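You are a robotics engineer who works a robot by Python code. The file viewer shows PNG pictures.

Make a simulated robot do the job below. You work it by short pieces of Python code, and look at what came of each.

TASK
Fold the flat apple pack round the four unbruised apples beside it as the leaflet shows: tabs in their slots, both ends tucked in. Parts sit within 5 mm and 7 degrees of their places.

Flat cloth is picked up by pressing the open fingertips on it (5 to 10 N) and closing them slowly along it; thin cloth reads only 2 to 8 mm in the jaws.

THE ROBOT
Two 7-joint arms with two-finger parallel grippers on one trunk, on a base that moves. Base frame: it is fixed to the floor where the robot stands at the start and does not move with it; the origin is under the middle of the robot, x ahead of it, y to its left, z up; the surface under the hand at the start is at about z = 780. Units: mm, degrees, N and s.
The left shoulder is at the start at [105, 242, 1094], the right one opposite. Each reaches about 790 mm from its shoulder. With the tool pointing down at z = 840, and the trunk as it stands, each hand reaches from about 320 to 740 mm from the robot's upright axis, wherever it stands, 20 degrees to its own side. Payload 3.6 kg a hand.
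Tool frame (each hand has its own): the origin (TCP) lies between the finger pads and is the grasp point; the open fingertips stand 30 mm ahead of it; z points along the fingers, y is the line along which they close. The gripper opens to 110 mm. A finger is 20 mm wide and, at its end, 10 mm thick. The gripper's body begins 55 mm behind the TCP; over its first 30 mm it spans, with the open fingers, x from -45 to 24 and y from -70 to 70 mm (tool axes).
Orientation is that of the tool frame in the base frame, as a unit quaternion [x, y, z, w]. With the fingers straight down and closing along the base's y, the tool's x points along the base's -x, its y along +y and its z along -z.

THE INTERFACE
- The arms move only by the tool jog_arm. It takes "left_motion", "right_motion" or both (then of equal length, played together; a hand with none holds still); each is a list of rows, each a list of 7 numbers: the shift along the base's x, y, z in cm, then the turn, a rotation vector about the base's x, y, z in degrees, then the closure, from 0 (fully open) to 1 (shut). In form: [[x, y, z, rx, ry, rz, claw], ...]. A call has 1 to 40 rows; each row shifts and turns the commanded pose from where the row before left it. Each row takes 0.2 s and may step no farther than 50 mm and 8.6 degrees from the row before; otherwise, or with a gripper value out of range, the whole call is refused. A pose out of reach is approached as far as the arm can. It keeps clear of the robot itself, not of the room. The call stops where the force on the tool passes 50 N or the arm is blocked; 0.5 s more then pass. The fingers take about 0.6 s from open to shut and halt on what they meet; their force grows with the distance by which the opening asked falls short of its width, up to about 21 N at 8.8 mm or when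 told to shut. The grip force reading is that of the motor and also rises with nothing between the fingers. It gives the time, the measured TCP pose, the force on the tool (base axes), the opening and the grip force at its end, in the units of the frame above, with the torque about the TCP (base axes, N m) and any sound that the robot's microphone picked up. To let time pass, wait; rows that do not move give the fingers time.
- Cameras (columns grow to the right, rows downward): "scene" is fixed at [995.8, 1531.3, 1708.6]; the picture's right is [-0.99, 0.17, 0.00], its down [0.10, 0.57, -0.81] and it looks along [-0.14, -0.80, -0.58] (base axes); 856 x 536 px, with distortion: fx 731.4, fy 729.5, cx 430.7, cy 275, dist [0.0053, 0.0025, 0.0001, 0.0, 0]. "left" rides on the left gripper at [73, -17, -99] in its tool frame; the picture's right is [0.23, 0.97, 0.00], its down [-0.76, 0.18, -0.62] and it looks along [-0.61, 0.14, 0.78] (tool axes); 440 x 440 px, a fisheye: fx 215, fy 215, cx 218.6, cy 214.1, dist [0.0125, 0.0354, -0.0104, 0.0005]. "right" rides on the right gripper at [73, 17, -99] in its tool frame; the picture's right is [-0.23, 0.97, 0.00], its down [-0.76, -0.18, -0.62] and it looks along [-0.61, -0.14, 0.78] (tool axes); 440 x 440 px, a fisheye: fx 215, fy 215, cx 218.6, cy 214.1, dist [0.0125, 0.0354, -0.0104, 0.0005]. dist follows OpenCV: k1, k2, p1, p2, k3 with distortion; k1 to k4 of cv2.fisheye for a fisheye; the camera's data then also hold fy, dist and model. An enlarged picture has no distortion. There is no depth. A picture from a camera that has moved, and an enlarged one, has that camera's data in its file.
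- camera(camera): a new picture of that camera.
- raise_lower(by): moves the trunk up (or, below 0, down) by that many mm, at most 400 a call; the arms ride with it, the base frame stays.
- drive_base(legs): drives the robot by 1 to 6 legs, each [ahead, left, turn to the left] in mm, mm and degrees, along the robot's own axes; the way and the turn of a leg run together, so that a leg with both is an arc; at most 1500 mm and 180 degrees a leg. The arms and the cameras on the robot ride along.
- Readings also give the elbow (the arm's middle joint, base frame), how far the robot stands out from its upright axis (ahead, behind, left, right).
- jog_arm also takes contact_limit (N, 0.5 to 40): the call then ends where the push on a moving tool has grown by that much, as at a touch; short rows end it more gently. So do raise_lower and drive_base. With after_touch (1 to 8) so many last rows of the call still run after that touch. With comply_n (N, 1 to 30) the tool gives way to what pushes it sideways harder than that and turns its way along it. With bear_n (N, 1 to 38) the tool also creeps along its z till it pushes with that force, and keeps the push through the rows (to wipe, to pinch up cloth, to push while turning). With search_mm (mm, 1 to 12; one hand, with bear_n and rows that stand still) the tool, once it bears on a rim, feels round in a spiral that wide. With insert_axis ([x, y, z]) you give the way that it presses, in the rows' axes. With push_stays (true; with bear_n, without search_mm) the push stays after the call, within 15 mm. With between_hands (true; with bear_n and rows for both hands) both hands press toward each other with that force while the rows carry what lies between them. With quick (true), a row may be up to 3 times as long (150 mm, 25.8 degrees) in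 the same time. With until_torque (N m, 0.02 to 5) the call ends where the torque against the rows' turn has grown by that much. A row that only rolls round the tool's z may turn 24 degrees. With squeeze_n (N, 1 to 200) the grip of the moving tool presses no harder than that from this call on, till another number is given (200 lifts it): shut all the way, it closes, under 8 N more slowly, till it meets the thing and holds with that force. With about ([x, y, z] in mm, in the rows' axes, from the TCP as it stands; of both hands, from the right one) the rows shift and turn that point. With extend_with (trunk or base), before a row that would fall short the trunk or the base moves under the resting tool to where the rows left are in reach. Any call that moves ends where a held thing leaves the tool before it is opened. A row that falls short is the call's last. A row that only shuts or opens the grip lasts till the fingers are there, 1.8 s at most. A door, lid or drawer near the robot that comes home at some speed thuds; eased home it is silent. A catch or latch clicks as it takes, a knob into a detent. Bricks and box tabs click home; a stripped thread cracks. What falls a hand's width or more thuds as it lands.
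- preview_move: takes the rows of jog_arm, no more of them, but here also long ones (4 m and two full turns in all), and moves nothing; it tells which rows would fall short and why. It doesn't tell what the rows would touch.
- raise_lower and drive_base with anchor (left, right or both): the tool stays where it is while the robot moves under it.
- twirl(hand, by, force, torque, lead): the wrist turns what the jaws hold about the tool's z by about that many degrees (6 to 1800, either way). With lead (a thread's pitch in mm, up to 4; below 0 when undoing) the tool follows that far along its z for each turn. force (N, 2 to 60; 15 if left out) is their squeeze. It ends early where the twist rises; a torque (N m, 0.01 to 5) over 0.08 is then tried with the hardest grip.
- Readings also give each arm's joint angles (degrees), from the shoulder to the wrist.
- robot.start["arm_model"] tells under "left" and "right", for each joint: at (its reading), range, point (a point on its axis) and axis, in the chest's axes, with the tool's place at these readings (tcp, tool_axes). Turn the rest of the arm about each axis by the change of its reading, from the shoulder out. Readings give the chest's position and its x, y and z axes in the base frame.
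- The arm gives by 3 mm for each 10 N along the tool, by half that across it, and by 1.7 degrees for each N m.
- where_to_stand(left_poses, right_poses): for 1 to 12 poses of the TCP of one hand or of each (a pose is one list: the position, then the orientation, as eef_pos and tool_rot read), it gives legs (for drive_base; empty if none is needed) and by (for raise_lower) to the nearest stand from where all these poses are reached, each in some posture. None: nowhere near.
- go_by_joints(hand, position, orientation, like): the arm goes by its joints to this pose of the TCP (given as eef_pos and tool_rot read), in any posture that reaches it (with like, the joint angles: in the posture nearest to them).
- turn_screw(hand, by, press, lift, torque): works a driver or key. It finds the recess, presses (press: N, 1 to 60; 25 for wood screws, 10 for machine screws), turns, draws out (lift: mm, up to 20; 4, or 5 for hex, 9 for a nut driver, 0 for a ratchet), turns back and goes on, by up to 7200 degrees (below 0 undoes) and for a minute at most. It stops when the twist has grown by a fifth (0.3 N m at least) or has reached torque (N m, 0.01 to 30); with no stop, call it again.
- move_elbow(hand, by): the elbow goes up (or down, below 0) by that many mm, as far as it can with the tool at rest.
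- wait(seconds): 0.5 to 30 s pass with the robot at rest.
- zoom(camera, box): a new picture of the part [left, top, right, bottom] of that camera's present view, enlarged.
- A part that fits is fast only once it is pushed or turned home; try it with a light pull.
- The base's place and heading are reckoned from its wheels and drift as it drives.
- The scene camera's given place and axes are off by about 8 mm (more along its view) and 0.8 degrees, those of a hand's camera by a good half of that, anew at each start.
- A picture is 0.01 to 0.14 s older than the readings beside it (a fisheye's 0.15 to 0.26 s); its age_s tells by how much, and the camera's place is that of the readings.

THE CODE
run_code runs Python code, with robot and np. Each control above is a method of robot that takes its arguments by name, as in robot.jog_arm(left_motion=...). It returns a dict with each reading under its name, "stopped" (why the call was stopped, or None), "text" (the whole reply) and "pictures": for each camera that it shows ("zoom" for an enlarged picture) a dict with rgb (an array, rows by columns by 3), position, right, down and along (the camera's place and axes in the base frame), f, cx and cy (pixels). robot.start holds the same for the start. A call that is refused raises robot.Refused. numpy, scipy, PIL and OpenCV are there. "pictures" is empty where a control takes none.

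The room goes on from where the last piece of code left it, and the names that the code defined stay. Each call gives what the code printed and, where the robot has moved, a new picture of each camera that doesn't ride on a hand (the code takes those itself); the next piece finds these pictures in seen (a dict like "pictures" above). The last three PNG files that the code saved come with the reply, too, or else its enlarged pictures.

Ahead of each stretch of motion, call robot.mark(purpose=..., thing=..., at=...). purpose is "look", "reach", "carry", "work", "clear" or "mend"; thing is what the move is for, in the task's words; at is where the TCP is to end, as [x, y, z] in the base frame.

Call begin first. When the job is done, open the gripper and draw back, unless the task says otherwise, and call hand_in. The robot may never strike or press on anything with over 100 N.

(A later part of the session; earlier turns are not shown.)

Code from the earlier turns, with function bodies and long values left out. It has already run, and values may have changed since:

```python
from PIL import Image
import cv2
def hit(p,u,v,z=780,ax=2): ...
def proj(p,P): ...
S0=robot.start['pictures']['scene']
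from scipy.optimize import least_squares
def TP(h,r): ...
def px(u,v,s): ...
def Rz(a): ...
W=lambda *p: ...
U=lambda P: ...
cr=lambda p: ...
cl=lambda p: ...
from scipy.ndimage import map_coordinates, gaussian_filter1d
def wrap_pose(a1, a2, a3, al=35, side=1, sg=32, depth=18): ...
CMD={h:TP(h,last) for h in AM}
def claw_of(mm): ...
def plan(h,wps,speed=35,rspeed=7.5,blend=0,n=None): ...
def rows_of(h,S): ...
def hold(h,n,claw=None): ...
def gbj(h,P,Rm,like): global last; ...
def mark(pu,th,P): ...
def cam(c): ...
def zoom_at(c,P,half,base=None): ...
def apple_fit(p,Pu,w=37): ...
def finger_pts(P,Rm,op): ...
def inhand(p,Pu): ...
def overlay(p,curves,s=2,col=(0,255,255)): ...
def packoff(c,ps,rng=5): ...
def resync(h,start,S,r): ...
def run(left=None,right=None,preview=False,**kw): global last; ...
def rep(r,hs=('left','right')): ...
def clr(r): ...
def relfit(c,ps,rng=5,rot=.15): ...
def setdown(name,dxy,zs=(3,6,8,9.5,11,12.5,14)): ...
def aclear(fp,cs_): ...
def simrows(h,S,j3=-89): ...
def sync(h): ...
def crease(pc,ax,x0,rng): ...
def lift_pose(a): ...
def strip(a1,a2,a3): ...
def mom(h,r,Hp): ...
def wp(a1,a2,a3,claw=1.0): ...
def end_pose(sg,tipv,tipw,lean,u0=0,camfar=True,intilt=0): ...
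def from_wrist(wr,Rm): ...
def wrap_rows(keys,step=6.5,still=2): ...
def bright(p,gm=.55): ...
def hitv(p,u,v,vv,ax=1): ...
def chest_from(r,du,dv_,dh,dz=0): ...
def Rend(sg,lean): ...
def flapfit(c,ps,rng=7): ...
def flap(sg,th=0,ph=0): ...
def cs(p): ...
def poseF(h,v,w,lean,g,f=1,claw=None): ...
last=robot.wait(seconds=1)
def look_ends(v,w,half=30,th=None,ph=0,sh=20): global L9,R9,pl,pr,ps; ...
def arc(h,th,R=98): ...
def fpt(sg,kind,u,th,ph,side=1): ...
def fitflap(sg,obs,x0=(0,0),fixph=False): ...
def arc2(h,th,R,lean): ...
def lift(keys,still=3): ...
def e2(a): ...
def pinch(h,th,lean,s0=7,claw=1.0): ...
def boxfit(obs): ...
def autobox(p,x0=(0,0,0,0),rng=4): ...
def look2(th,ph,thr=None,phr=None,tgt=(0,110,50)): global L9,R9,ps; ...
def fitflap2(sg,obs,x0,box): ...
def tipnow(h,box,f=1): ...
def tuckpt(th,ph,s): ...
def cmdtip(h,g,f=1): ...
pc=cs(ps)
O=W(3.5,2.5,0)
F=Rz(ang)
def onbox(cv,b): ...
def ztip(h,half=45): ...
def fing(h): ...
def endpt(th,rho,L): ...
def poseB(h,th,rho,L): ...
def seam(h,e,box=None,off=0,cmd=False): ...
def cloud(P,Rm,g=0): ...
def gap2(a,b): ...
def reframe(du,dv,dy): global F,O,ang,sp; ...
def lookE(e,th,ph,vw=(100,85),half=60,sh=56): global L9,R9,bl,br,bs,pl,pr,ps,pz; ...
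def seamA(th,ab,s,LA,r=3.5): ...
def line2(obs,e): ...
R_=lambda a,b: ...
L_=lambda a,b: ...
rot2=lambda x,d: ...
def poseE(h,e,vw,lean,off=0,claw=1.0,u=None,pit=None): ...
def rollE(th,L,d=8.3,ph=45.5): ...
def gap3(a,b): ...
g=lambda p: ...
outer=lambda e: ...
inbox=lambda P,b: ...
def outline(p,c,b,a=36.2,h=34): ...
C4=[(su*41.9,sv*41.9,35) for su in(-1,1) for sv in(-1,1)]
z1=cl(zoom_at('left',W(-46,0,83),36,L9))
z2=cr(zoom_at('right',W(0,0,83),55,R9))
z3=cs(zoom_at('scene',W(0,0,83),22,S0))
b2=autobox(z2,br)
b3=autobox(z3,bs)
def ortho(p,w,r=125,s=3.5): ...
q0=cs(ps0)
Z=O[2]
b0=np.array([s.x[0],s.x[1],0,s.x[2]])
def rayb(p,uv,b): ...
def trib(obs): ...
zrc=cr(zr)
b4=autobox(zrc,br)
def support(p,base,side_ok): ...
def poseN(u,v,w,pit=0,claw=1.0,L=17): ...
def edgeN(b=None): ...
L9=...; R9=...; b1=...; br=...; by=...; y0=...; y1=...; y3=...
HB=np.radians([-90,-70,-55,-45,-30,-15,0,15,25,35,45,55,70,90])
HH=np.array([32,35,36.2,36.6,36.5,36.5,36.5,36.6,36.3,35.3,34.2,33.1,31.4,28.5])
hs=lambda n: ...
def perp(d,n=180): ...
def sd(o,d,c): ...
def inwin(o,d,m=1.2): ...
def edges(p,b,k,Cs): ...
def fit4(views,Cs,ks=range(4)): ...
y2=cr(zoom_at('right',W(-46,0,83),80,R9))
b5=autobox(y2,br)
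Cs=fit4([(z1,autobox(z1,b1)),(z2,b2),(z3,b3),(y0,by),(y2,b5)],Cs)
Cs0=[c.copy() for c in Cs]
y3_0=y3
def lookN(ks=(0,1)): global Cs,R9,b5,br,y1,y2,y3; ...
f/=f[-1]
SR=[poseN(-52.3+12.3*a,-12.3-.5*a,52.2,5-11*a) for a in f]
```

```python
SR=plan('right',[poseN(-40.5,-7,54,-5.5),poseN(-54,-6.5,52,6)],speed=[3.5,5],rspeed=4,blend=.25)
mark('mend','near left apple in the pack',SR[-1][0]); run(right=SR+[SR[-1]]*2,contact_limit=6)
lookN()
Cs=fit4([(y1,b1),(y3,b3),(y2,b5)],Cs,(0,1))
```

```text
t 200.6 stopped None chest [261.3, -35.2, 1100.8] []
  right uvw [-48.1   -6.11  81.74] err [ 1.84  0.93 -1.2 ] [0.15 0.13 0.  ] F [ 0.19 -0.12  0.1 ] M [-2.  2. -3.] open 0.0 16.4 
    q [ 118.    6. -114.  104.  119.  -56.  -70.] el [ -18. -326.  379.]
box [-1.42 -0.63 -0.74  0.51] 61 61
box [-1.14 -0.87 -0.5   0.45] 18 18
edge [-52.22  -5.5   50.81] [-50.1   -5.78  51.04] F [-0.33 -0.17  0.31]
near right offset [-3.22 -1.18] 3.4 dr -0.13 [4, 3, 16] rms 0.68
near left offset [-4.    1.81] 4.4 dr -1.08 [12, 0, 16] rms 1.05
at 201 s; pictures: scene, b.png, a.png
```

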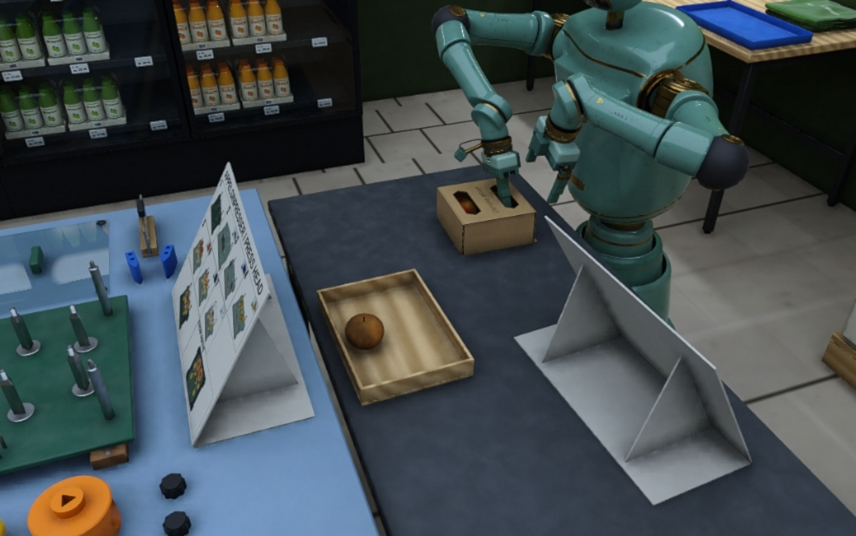

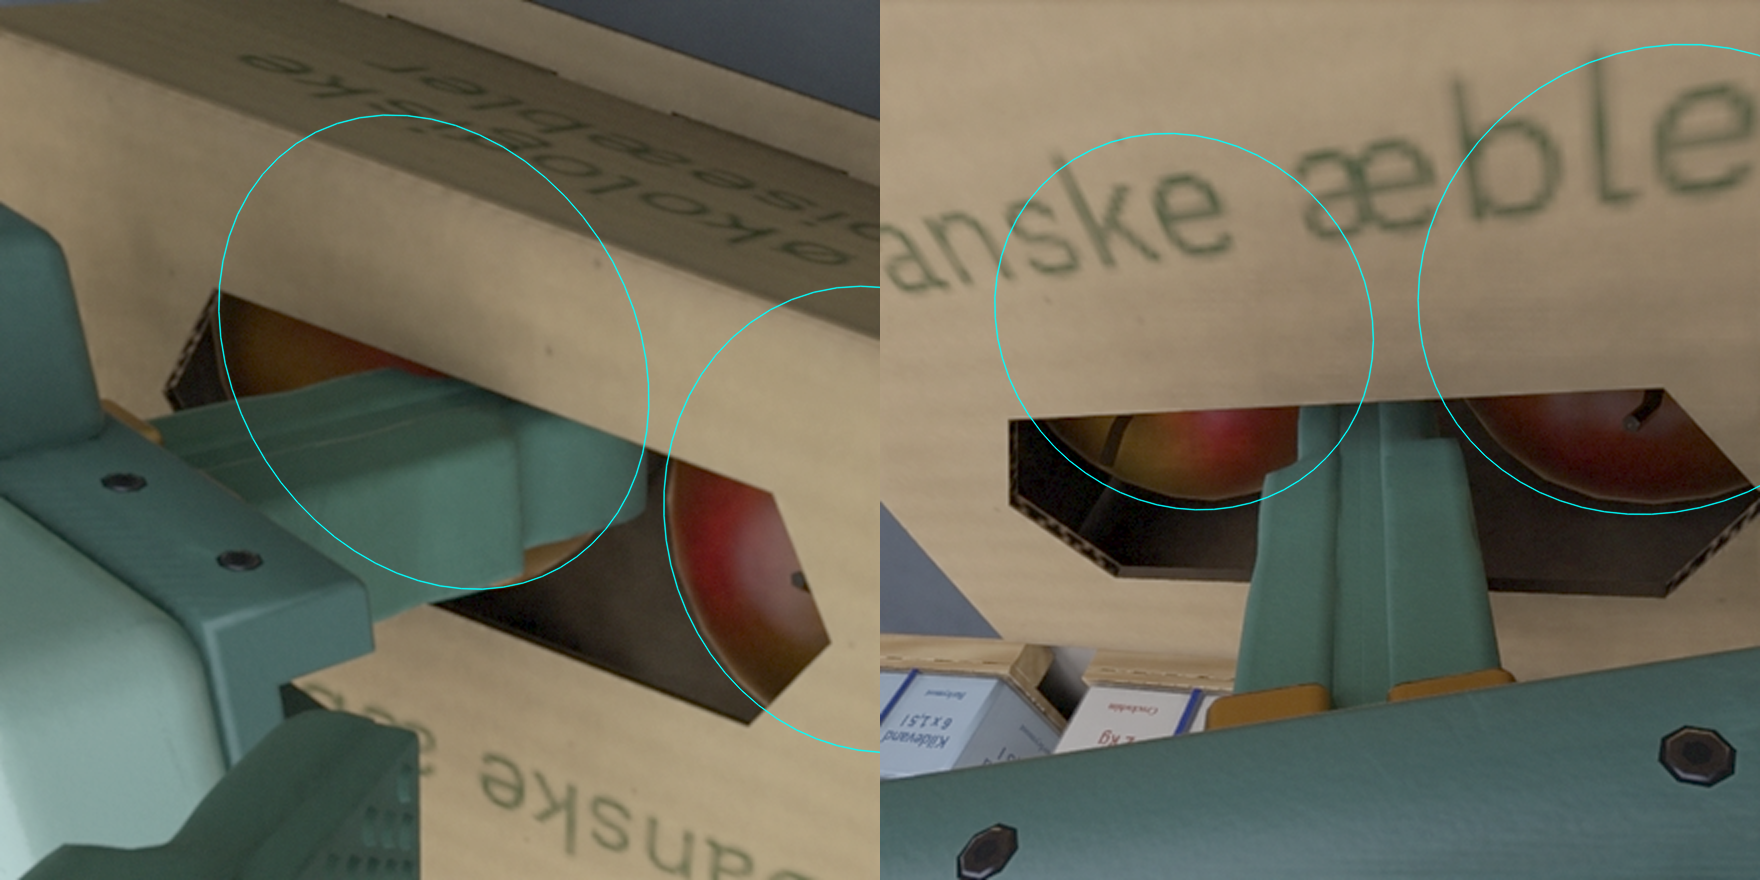

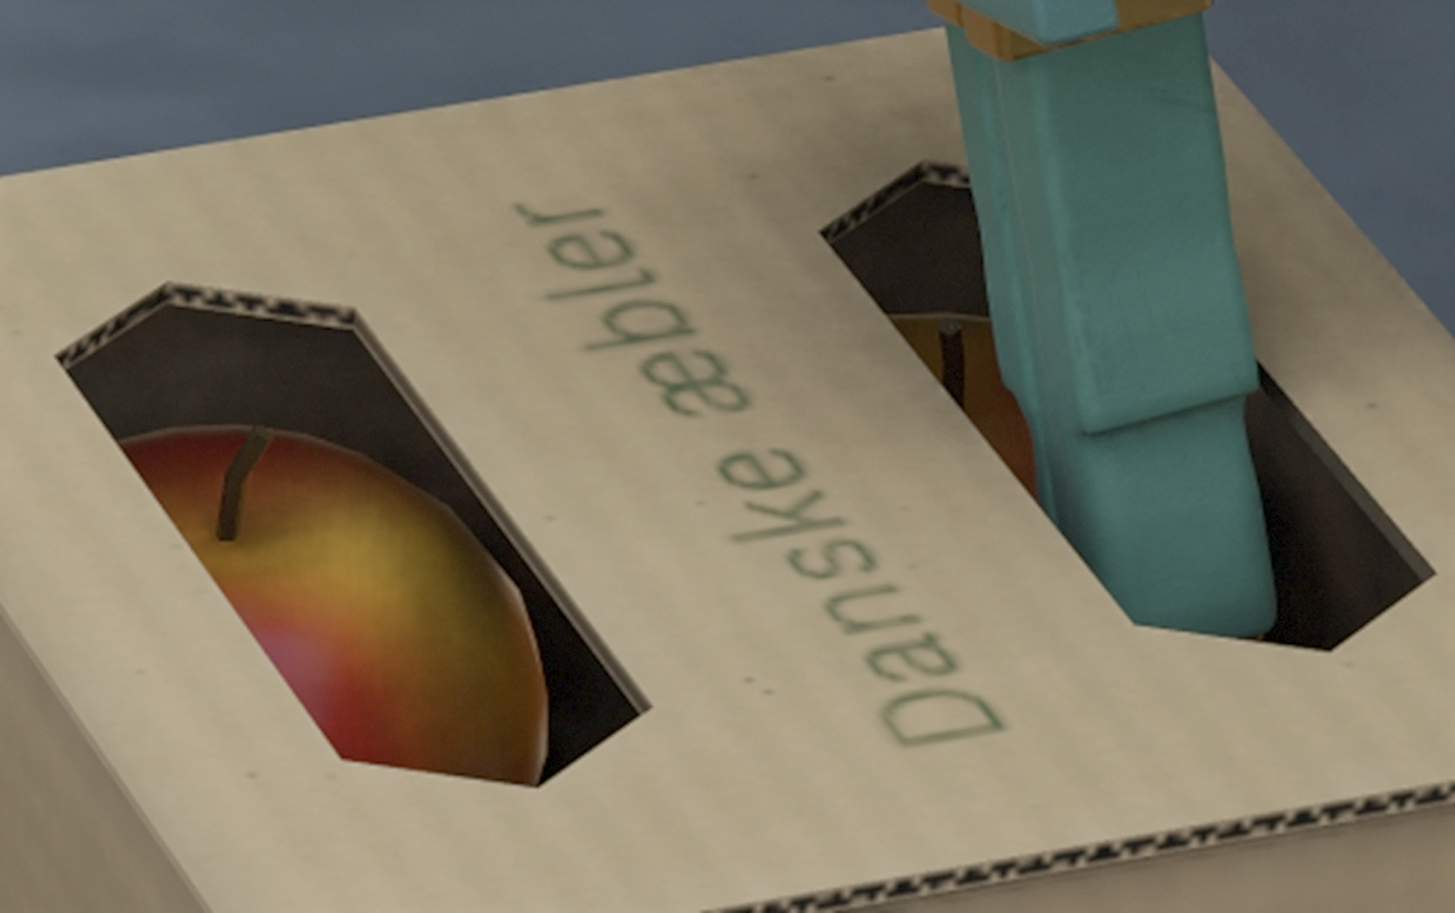

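```python
ya=cr(zoom_at('right',W(-45,43,66),28,R9)); yb=cl(zoom_at('left',W(-43,41,68),22,L9))
bpc=autobox(pc,(-1.5,-32.8,0,.9))
def edges(p,b,k,Cs,win=True):
    im=cv2.GaussianBlur(p['rgb'].astype(np.float32),(0,0),.5); sat=(im[...,0]-im[...,2])/(im[...,0]+im[...,2]+12); red=im[...,0]
    o=Rz(-b[3])@(U(p['position'])-b[:3]); c=Cs[k]; d0=(c-o)/np.linalg.norm(c-o); out=[]; nm=lambda x:x/np.linalg.norm(x)
    for e in perp(d0,72):
        r=36
        for _ in range(2): r-=sd(o,nm(c+r*e-o),c)
        ds=[nm(c+(r+x)*e-o) for x in(-3.5,3.5)]
        if p is pc:
            xs=[o+x*(86.5-o[1])/x[1] for x in ds]
            if k not in(1,3) or not all(abs(x[0])<84 and x[2]<79 for x in xs): continue
        elif not all(inwin(o,x) for x in ds) or min(sd(o,x,Cs[j]) for x in ds for j in range(4) if j!=k)<.5: continue
        rs=r+np.arange(-3.5,3.51,.1); Pw=O+((c+rs[:,None]*e)@Rz(b[3]).T+b[:3])@F.T; uv=proj(p,Pw)
        if uv.min()<1 or uv[:,0].max()>im.shape[1]-2 or uv[:,1].max()>im.shape[0]-2: continue
        s_=map_coordinates(sat if p is pc else red,[uv[:,1],uv[:,0]],order=1); hi,lo=s_[:8].mean(),s_[-8:].mean()
        if hi-lo<(.12 if p is pc else 8): continue
        i=gaussian_filter1d(s_,2,order=1).argmin()
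        if 5<i<len(rs)-6: out.append((o,nm(c+rs[i]*e-o)))
    return out
print('before the nudge'); Cb=fit4([(z1,b1),(z2,b2),(z3,b3),(y0,by),(pc,bpc)],Cs0)
print('now'); Cs=fit4([(y1,b1),(y3,b3),(y2,b5),(pc,bpc)],Cs,(0,1))
print('near left stem tip',trib([rayb(z1,L_(839,582),b1),rayb(z2,R_(1418,782),b2),rayb(y0,R_(1256,768),by)]))
ring=lambda c:np.array([[c[0]+29.1*np.cos(t),c[1]+29.1*np.sin(t),3] for t in np.linspace(0,2*np.pi,60)])
Image.fromarray(overlay(bright(pc,.6),onbox([ring(C4[1]),ring(C4[3])],bpc),4)[1100:2000,1200:2700]).save('a.png')
Image.fromarray(np.hstack([overlay(bright(yb,.5),[],2),overlay(bright(ya,.45),[],2)])).save('b.png')
```

```text
box [ -1.39 -31.28   1.36   1.05] 64 63
before the nudge
near right offset [-5.05  0.31] 5.1 dr -0.7 [20, 5, 22, 14, 0] rms 0.51
near left offset [-2.04  2.94] 3.6 dr 0.3 [12, 14, 0, 19, 41] rms 0.92
far right offset [ 0.74 -2.18] 2.3 dr -0.66 [0, 6, 13, 14, 0] rms 0.38
far left offset [ 0.52 -2.83] 2.9 dr 0.08 [0, 17, 0, 25, 30] rms 0.82
now
near right offset [-4.28 -1.88] 4.7 dr 0.5 [10, 9, 5, 0] rms 1.27
near left offset [-1.75  4.11] 4.5 dr 0.13 [8, 0, 15, 41] rms 0.85
near left stem tip (array([-48.18,  45.66,  70.36]), [0.35, 0.15, 0.22])
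at 201 s; pictures: a.png, b.png
```

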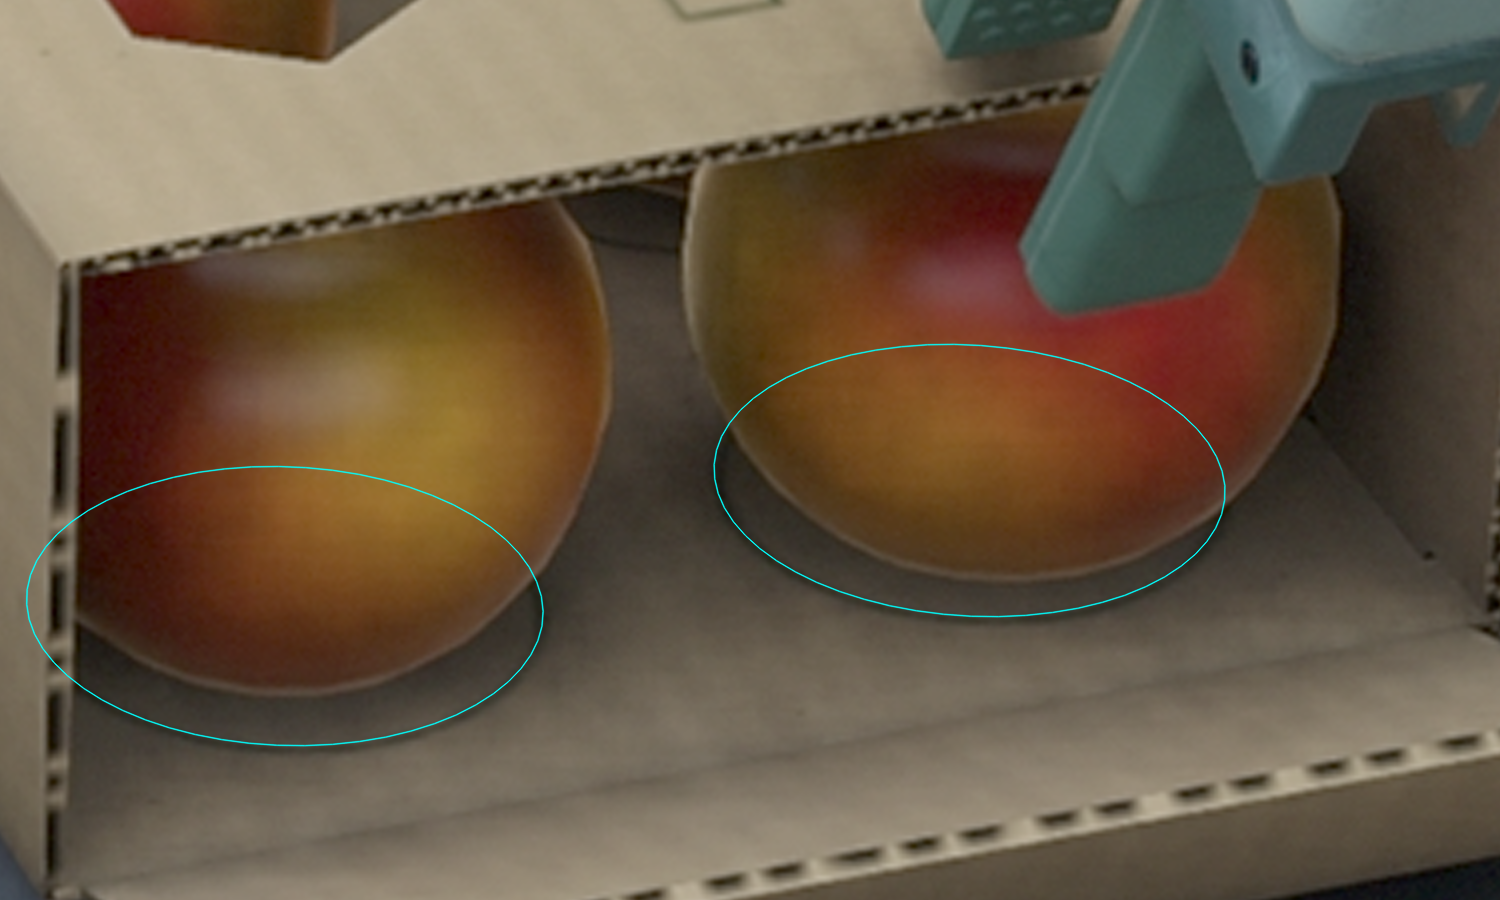

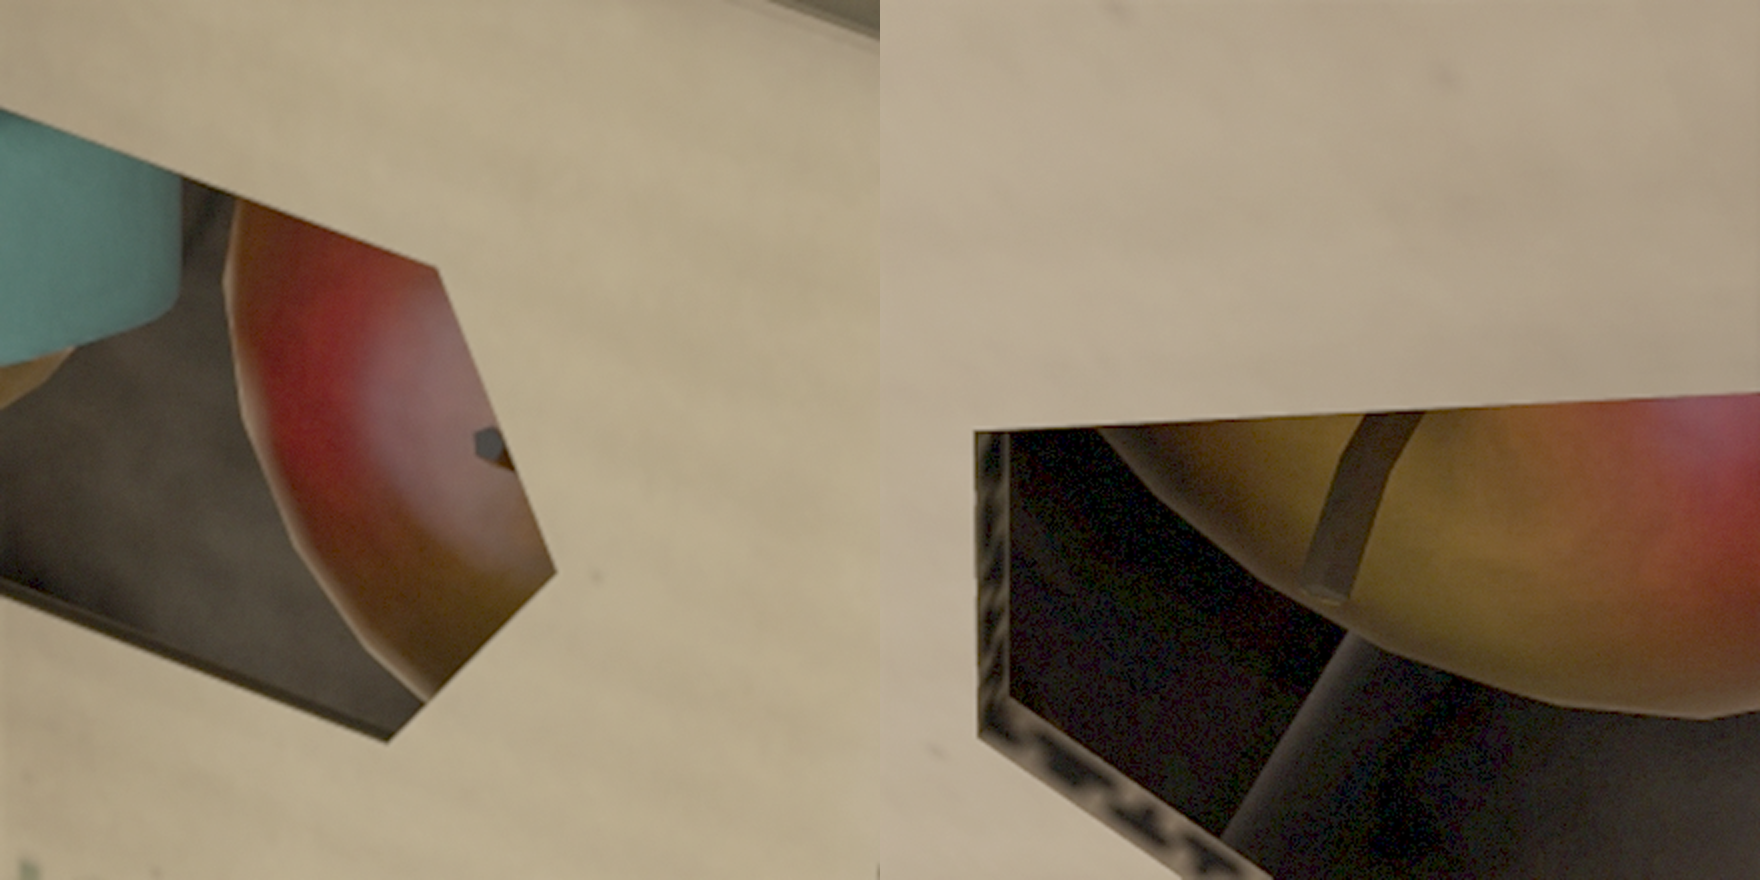

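```python
yc=cr(zoom_at('right',W(-45,-43,66),34,R9)); yd=cl(zoom_at('left',W(-46,-30,83),24,L9))
views={'z1':(z1,b1),'z2':(z2,b2),'z3':(z3,b3),'y0':(y0,by),'pc':(pc,bpc),'zr':(zrc,b4)}
ED=[]
for n,(p,b) in views.items():
    for k in range(4):
        for o,d in edges(p,b,k,Cb): ED.append((n,k,o,d))
# full outlines in ps0 fix the shape
im=q0['rgb'].astype(float); sat=(im[...,0]-im[...,2])/(im[...,0]+im[...,2]+20); o=inbox(q0['position'],b0); nmz=lambda x:x/np.linalg.norm(x)
C0=[np.array([-44.7,-42.7,35]),np.array([41.4,41,35])]
for j,c in enumerate(C0):
    for e in perp(nmz(c-o),72):
        r=36
        for _ in range(2): r-=sd(o,nmz(c+r*e-o),c)
        rs=r+np.arange(-2.5,2.5,.1); uv=proj(q0,O+((c+rs[:,None]*e)@Rz(b0[3]).T+b0[:3])@F.T); s_=map_coordinates(sat,[uv[:,1],uv[:,0]],order=1)
        if s_[:6].mean()-s_[-6:].mean()>.15: ED.append(('ps0',4+j,o,nmz(c+rs[gaussian_filter1d(s_,2,order=1).argmin()]*e-o)))
ST=[('z1',0,'b',L_(319,356)),('z3',0,'b',px(975,421,1.7)),('y0',0,'b',R_(1543,717)),('z1',0,'t',L_(275,396)),('z3',0,'t',px(973,331,1.7)),('zr',0,'t',R_(1166,838)),('y0',0,'t',R_(1529,736)),
('z1',1,'t',L_(839,582)),('z2',1,'t',R_(1418,782)),('y0',1,'t',R_(1256,768)),('z2',1,'b',R_(1443,756)),
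('z3',2,'b',px(227,537,1.7)),('y0',2,'b',R_(1537,226)),('z3',2,'t',px(262,431,1.7)),('y0',2,'t',R_(1522,261)),('zr',2,'t',R_(1019,361)),
('y0',3,'b',R_(1147,393)),('z2',3,'b',R_(1274,373)),('y0',3,'t',R_(1103,407)),('z2',3,'t',R_(1224,382))]
SR_Y=[(n,k,t,*rayb(views[n][0],uv,views[n][1])) for n,k,t,uv in ST]+[('ps0',4,'b',*rayb(q0,px(980,298,2),b0)),('ps0',5,'b',*rayb(q0,px(748,575,2),b0))]
names=list(views)+['ps0']; EN=np.array([perp(e[3]) for e in ED]); EO=np.array([e[2] for e in ED]); EK=np.array([e[1] for e in ED]); EV=np.array([names.index(e[0]) for e in ED]); EB=np.arcsin(EN[...,2])
def unp(x): return x[:12].reshape(6,2),x[12:26],x[26:29],x[29:33],x[33:47].reshape(7,2),x[47:54]
def fj(x):
    C,H,(wb,wt,rt),az,dv,dr=unp(x); C3=np.c_[C,np.full(6,35)]; D=np.c_[dv,np.zeros(7)]
    r=(np.einsum('ijk,ik->ij',EN,EO+D[EV]-C3[EK])-np.interp(EB,HB,H)).max(1)-dr[EV]; out=list(r/.5)
    for n,k,t,o,d in SR_Y:
        X=np.array([*C[k],wb]) if t=='b' else np.array([*(C[k]+rt*e2(az[k])),wt]); out+=list(np.cross(d,X-o-D[names.index(n)])/.3)
    return np.array(out+list(dv.ravel()/.4)+list(dr/.4)+list(np.diff(H-HH,2)/.6)+list((H-HH)/4))
x0=np.r_[np.array([c[:2] for c in Cb+C0]).ravel(),HH,57.5,70.6,4,55,160,170,90,np.zeros(21)]
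s=least_squares(fj,x0,loss='soft_l1'); C,H,stp,az,dv,dr=unp(s.x)
off=C[:4]-np.array(C4)[:,:2]; print('offsets before the nudge',off,np.linalg.norm(off,axis=1),'ps0',C[4:]); print(H,stp,az,dv,dr,'rms',np.sqrt((s.fun[:len(ED)]**2).mean())*.5,np.abs(s.fun[len(ED):len(ED)+3*len(SR_Y)]).reshape(-1,3).max(1)*.3)
Image.fromarray(np.hstack([overlay(bright(yd,.5),[],2),overlay(bright(yc,.45),[],2)])).save('b.png')
Image.fromarray(np.hstack([overlay(bright(y3_0,.45),[],4)[600:1600,2000:2900],overlay(bright(y3,.45),[],4)[600:1600,2000:2900]])).save('a.png')
```

```text
offsets before the nudge [[-5.28 -0.35]
 [-3.04  2.75]
 [ 1.17 -2.61]
 [ 0.6  -2.24]] [5.29 4.1  2.86 2.32] ps0 [[-45.83 -44.56]
 [ 40.37  38.34]]
[33.54 36.36 37.34 37.67 37.24 36.98 36.8  36.36 35.88 34.64 33.4  32.09 30.05 26.85] [57.29 70.73  3.48] [ 50.41 162.79 151.38  98.18] [[ 0.35  0.05]
 [-0.09  0.05]
 [ 0.13 -0.3 ]
 [-0.08  0.02]
 [-0.29  0.52]
 [ 0.01 -0.23]
 [ 0.    0.  ]] [-0.01 -0.09  0.01 -0.09  0.22  0.05 -0.06] rms 0.41107272721033367 [0.09 0.08 0.26 0.1  0.1  0.02 0.2  0.02 0.14 0.31 0.31 0.19 0.35 0.34 0.62 0.08 0.56 0.46 0.29 0.04 0.17 0.39]
at 201 s; pictures: b.png, a.png
```

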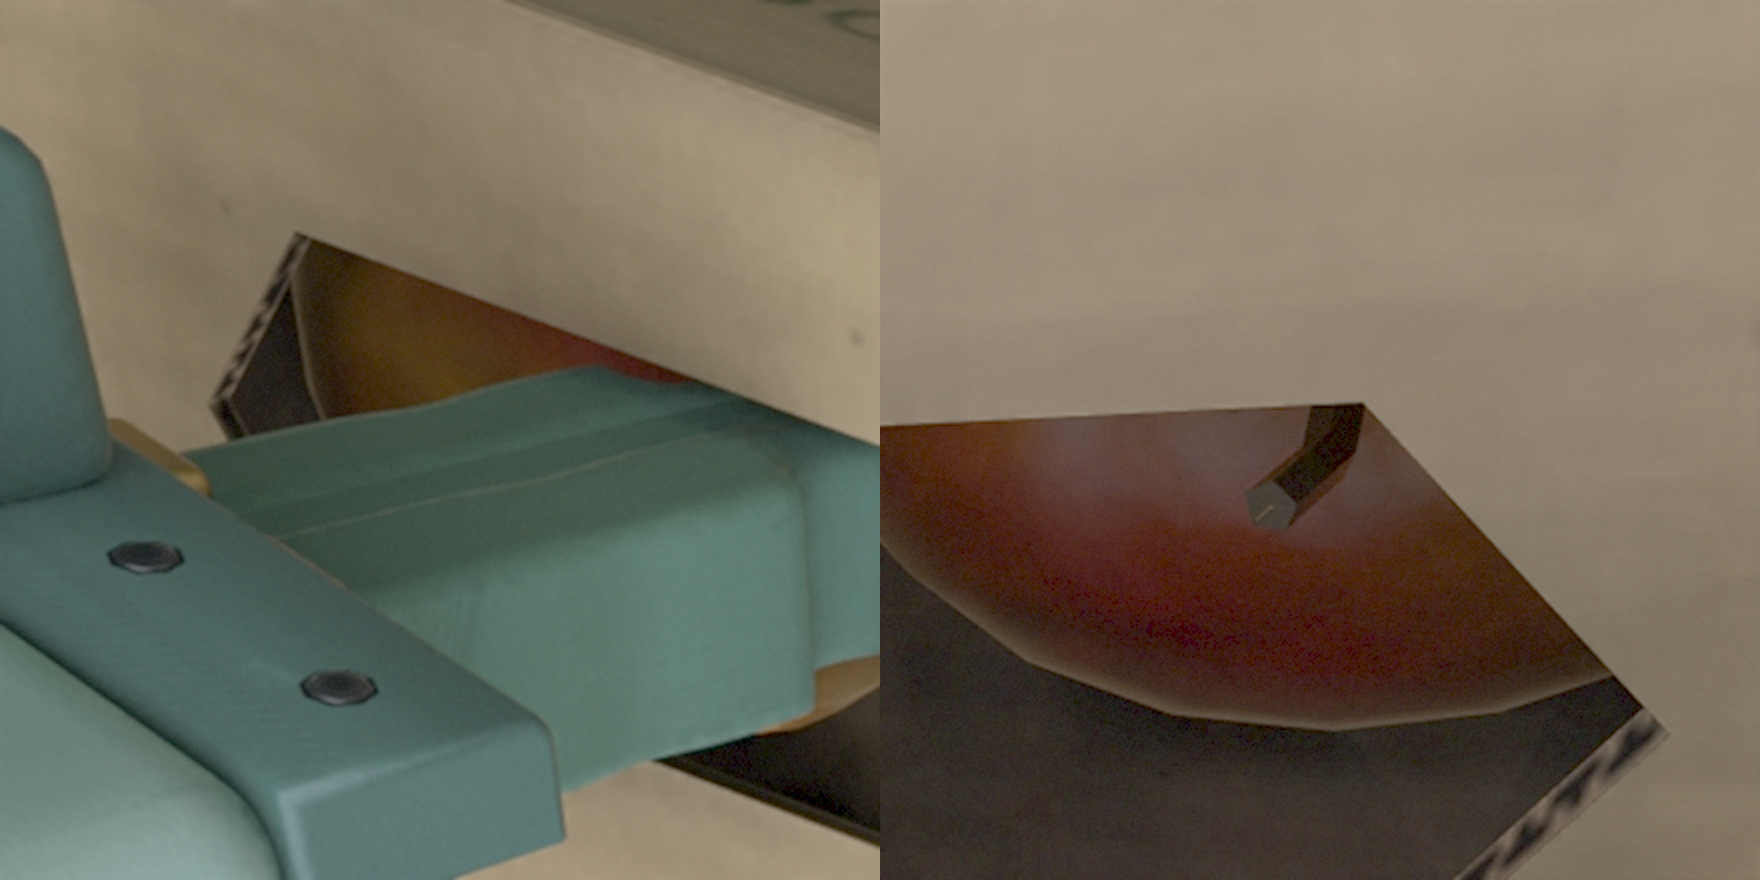

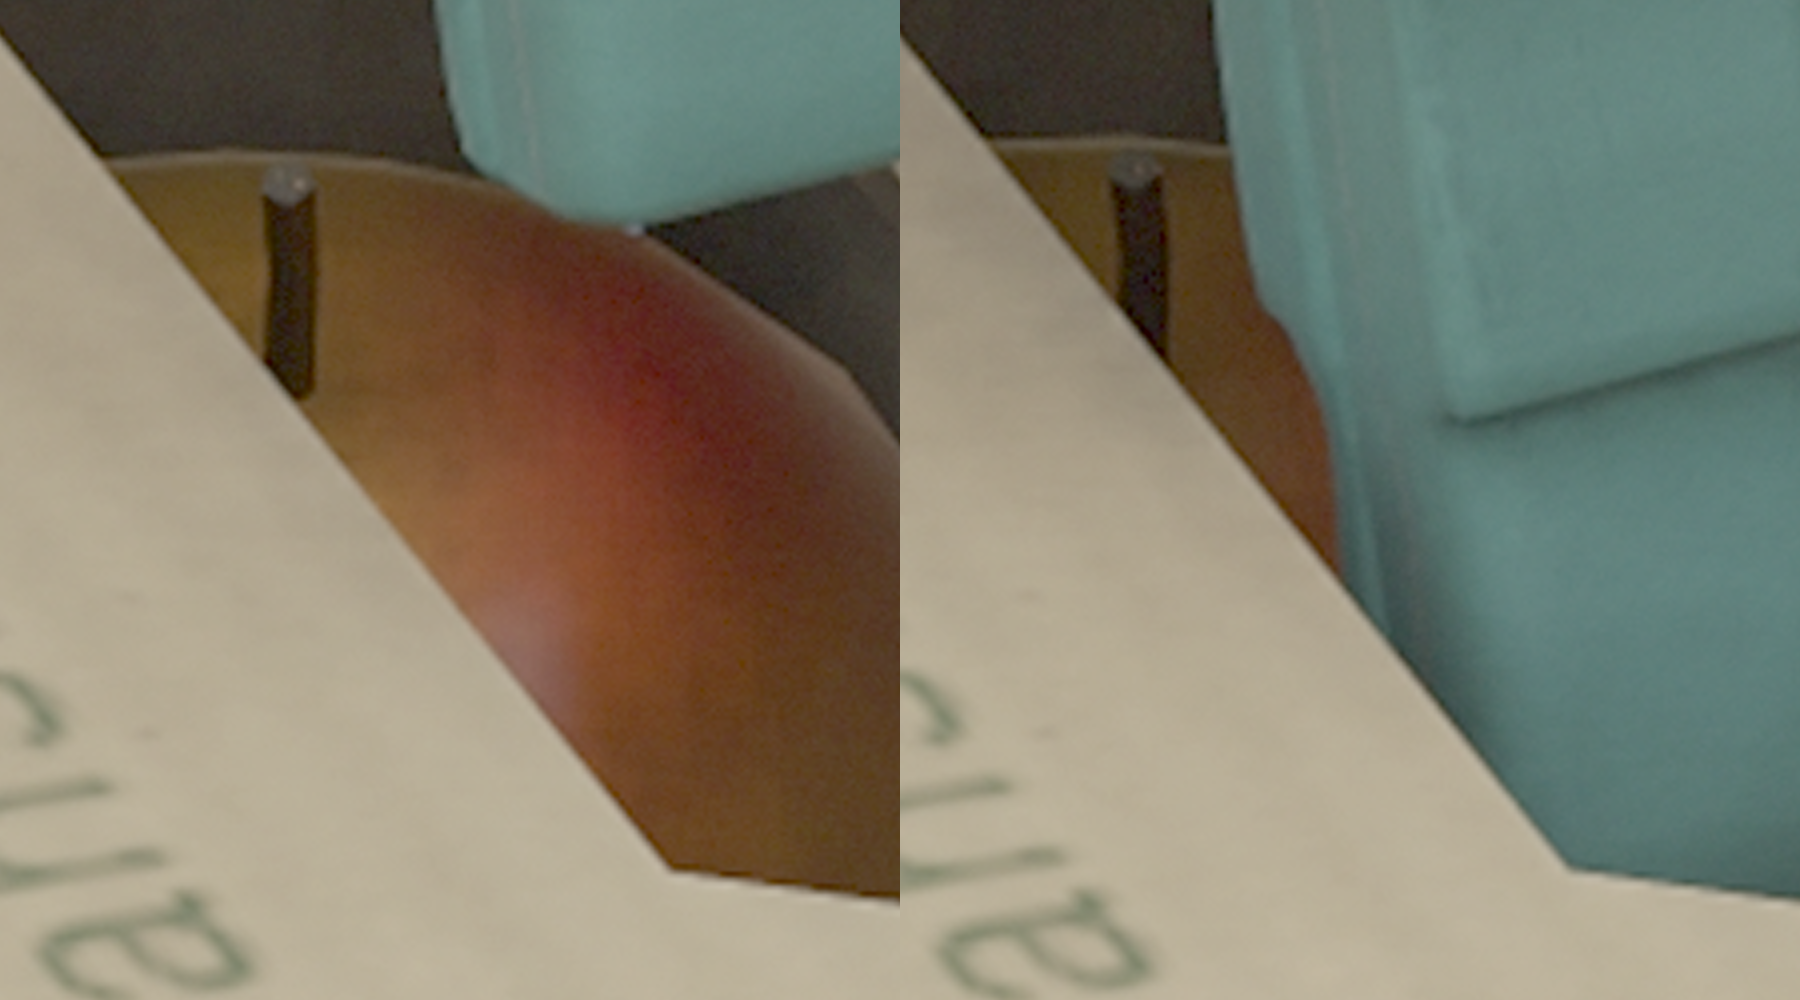

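```python
HH=H.copy(); Cj=[np.array([*c,35]) for c in C[:4]]; Cs0=[np.array(c,float) for c in C4]
SR=plan('right',[poseN(-50,-7,72,4),poseN(-45,-11,93,3,L=15)],speed=[10,13],blend=.4)
mark('clear','apple pack',SR[-1][0]); run(right=SR+[SR[-1]]*2)
lookN()
y4=cr(zoom_at('right',W(0,0,70),105,R9)); b6=autobox(y4,br); yc=cr(zoom_at('right',W(-46,-20,75),50,R9)); b7=autobox(yc,b6)
Cn=[c.copy() for c in Cj]; Cn[0]+=[1.5,-2,0]
Cn=fit4([(y3,b3),(y4,b6),(yc,b6),(y1,b1)],Cn,(0,1))
Image.fromarray(np.hstack([overlay(bright(y1,.55),[],2),overlay(bright(yc,.5),[],2)])).save('b.png')
```

```text
t 202.1 stopped None chest [261.3, -35.3, 1100.8] []
  right uvw [-41.15  -9.33 123.64] err [ 1.41  1.05 -0.38] [ 0.21  0.5  -0.24] F [0.37 0.56 0.3 ] M [-1.  1.  1.] open 0.0 15.8 
    q [ 123.    6. -111.  105.  124.  -61.  -68.] el [ -27. -331.  409.]
box [-0.07 -2.28  0.65  0.54] 87 76
box [-0.32 -1.88  0.31  0.62] 41 40
edge [-43.86  -9.84  92.63] [-43.08  -8.43  91.48] F [ 0.32 -0.31  0.28]
box [-0.25 -2.32  0.78  0.5 ] 63 63
box [ 0.27 -3.09  1.58 -0.01] 9 9
near right offset [-3.86 -2.43] 4.6 dr 0.01 [14, 15, 11, 16] rms 0.28
near left offset [-3.35  2.45] 4.2 dr -0.27 [0, 18, 5, 10] rms 0.58
at 202 s; pictures: scene, a.png, b.png
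```

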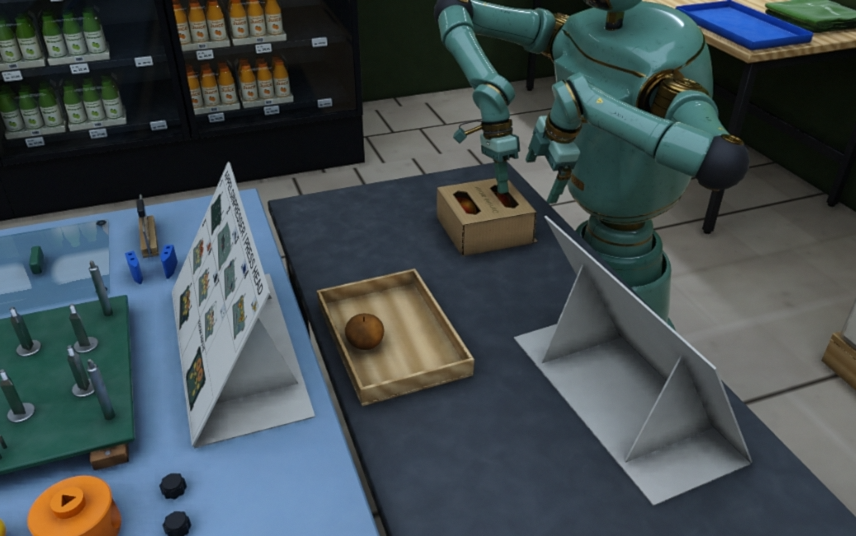

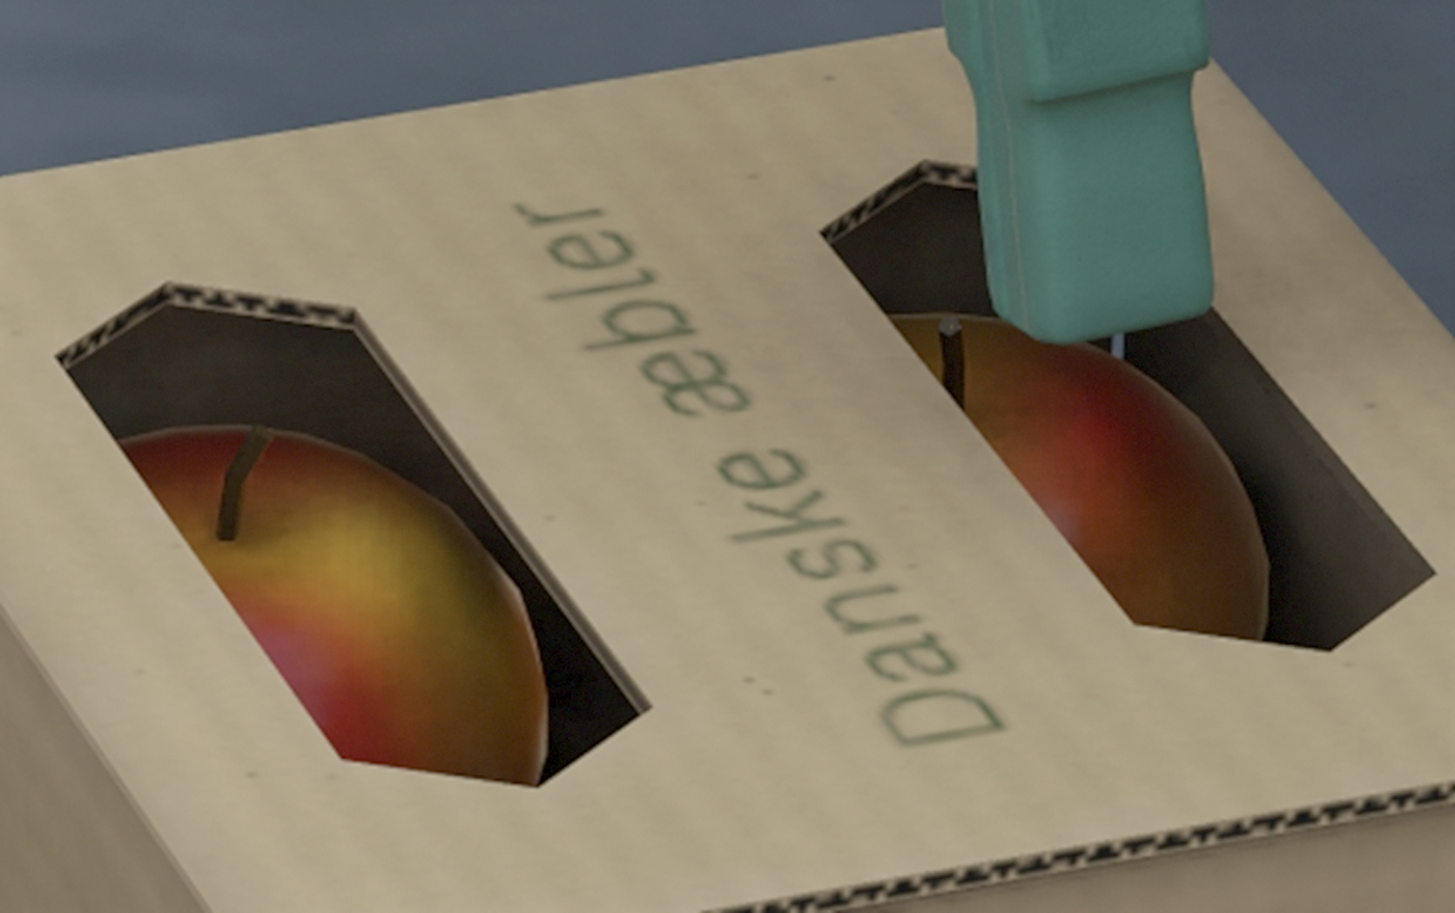

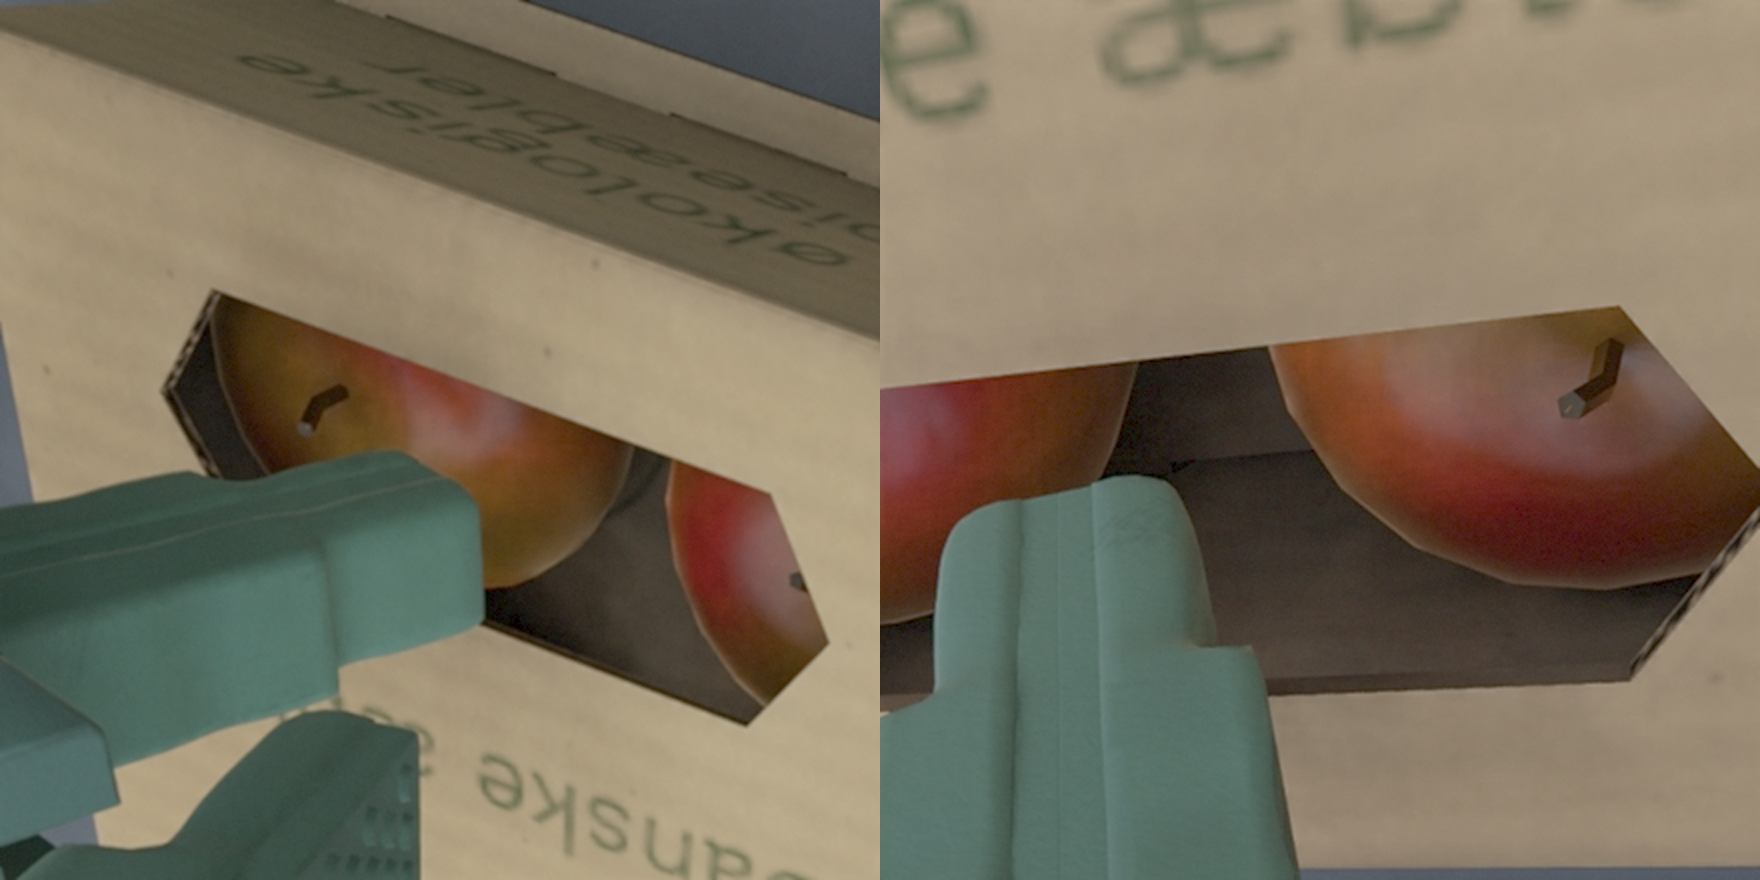

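```python
Cs0=[c.copy() for c in Cn]; y3_1=y3; y1_1=y1
SR=plan('right',[poseN(-48.5,-41,92,-3,L=4),poseN(-49,-44,75,-3,L=3)],speed=[14,7],rspeed=6,blend=.35)
G=[gap3((*CMD['left'],0),b)[0] for b in SR+[poseN(-44,-41,60,-3,L=3)]]; print(G); t=run(right=SR,preview=True)
if 'every row' in t and min(G)>20:
    mark('mend','near right apple in the pack',SR[-1][0]); run(right=SR+[SR[-1]]*2); lookN()
```

```text
[35, 41, 44, 45, 46, 46, 44]
6 rows: every row is in reach
t 203.8 stopped None chest [260.9, -35.2, 1101.3] []
  right uvw [-47.73 -37.72 104.54] err [ 1.83 -0.8  -0.4 ] [ 0.04  0.38 -0.25] F [-0.3   0.04 -0.1 ] M [ 2.  1. -1.] open 0.0 16.3 
    q [ 129.    0. -118.  107.  124.  -66.  -61.] el [ -41. -298.  436.]
box [-1.19 -0.13 -0.31  0.39] 92 80
box [-1.54  0.95 -1.05  0.42] 40 37
edge [-47.42 -44.8   74.58] [-45.41 -45.67  74.39] F [-0.26  0.3   0.11]
at 204 s; pictures: scene, b.png, a.png
```

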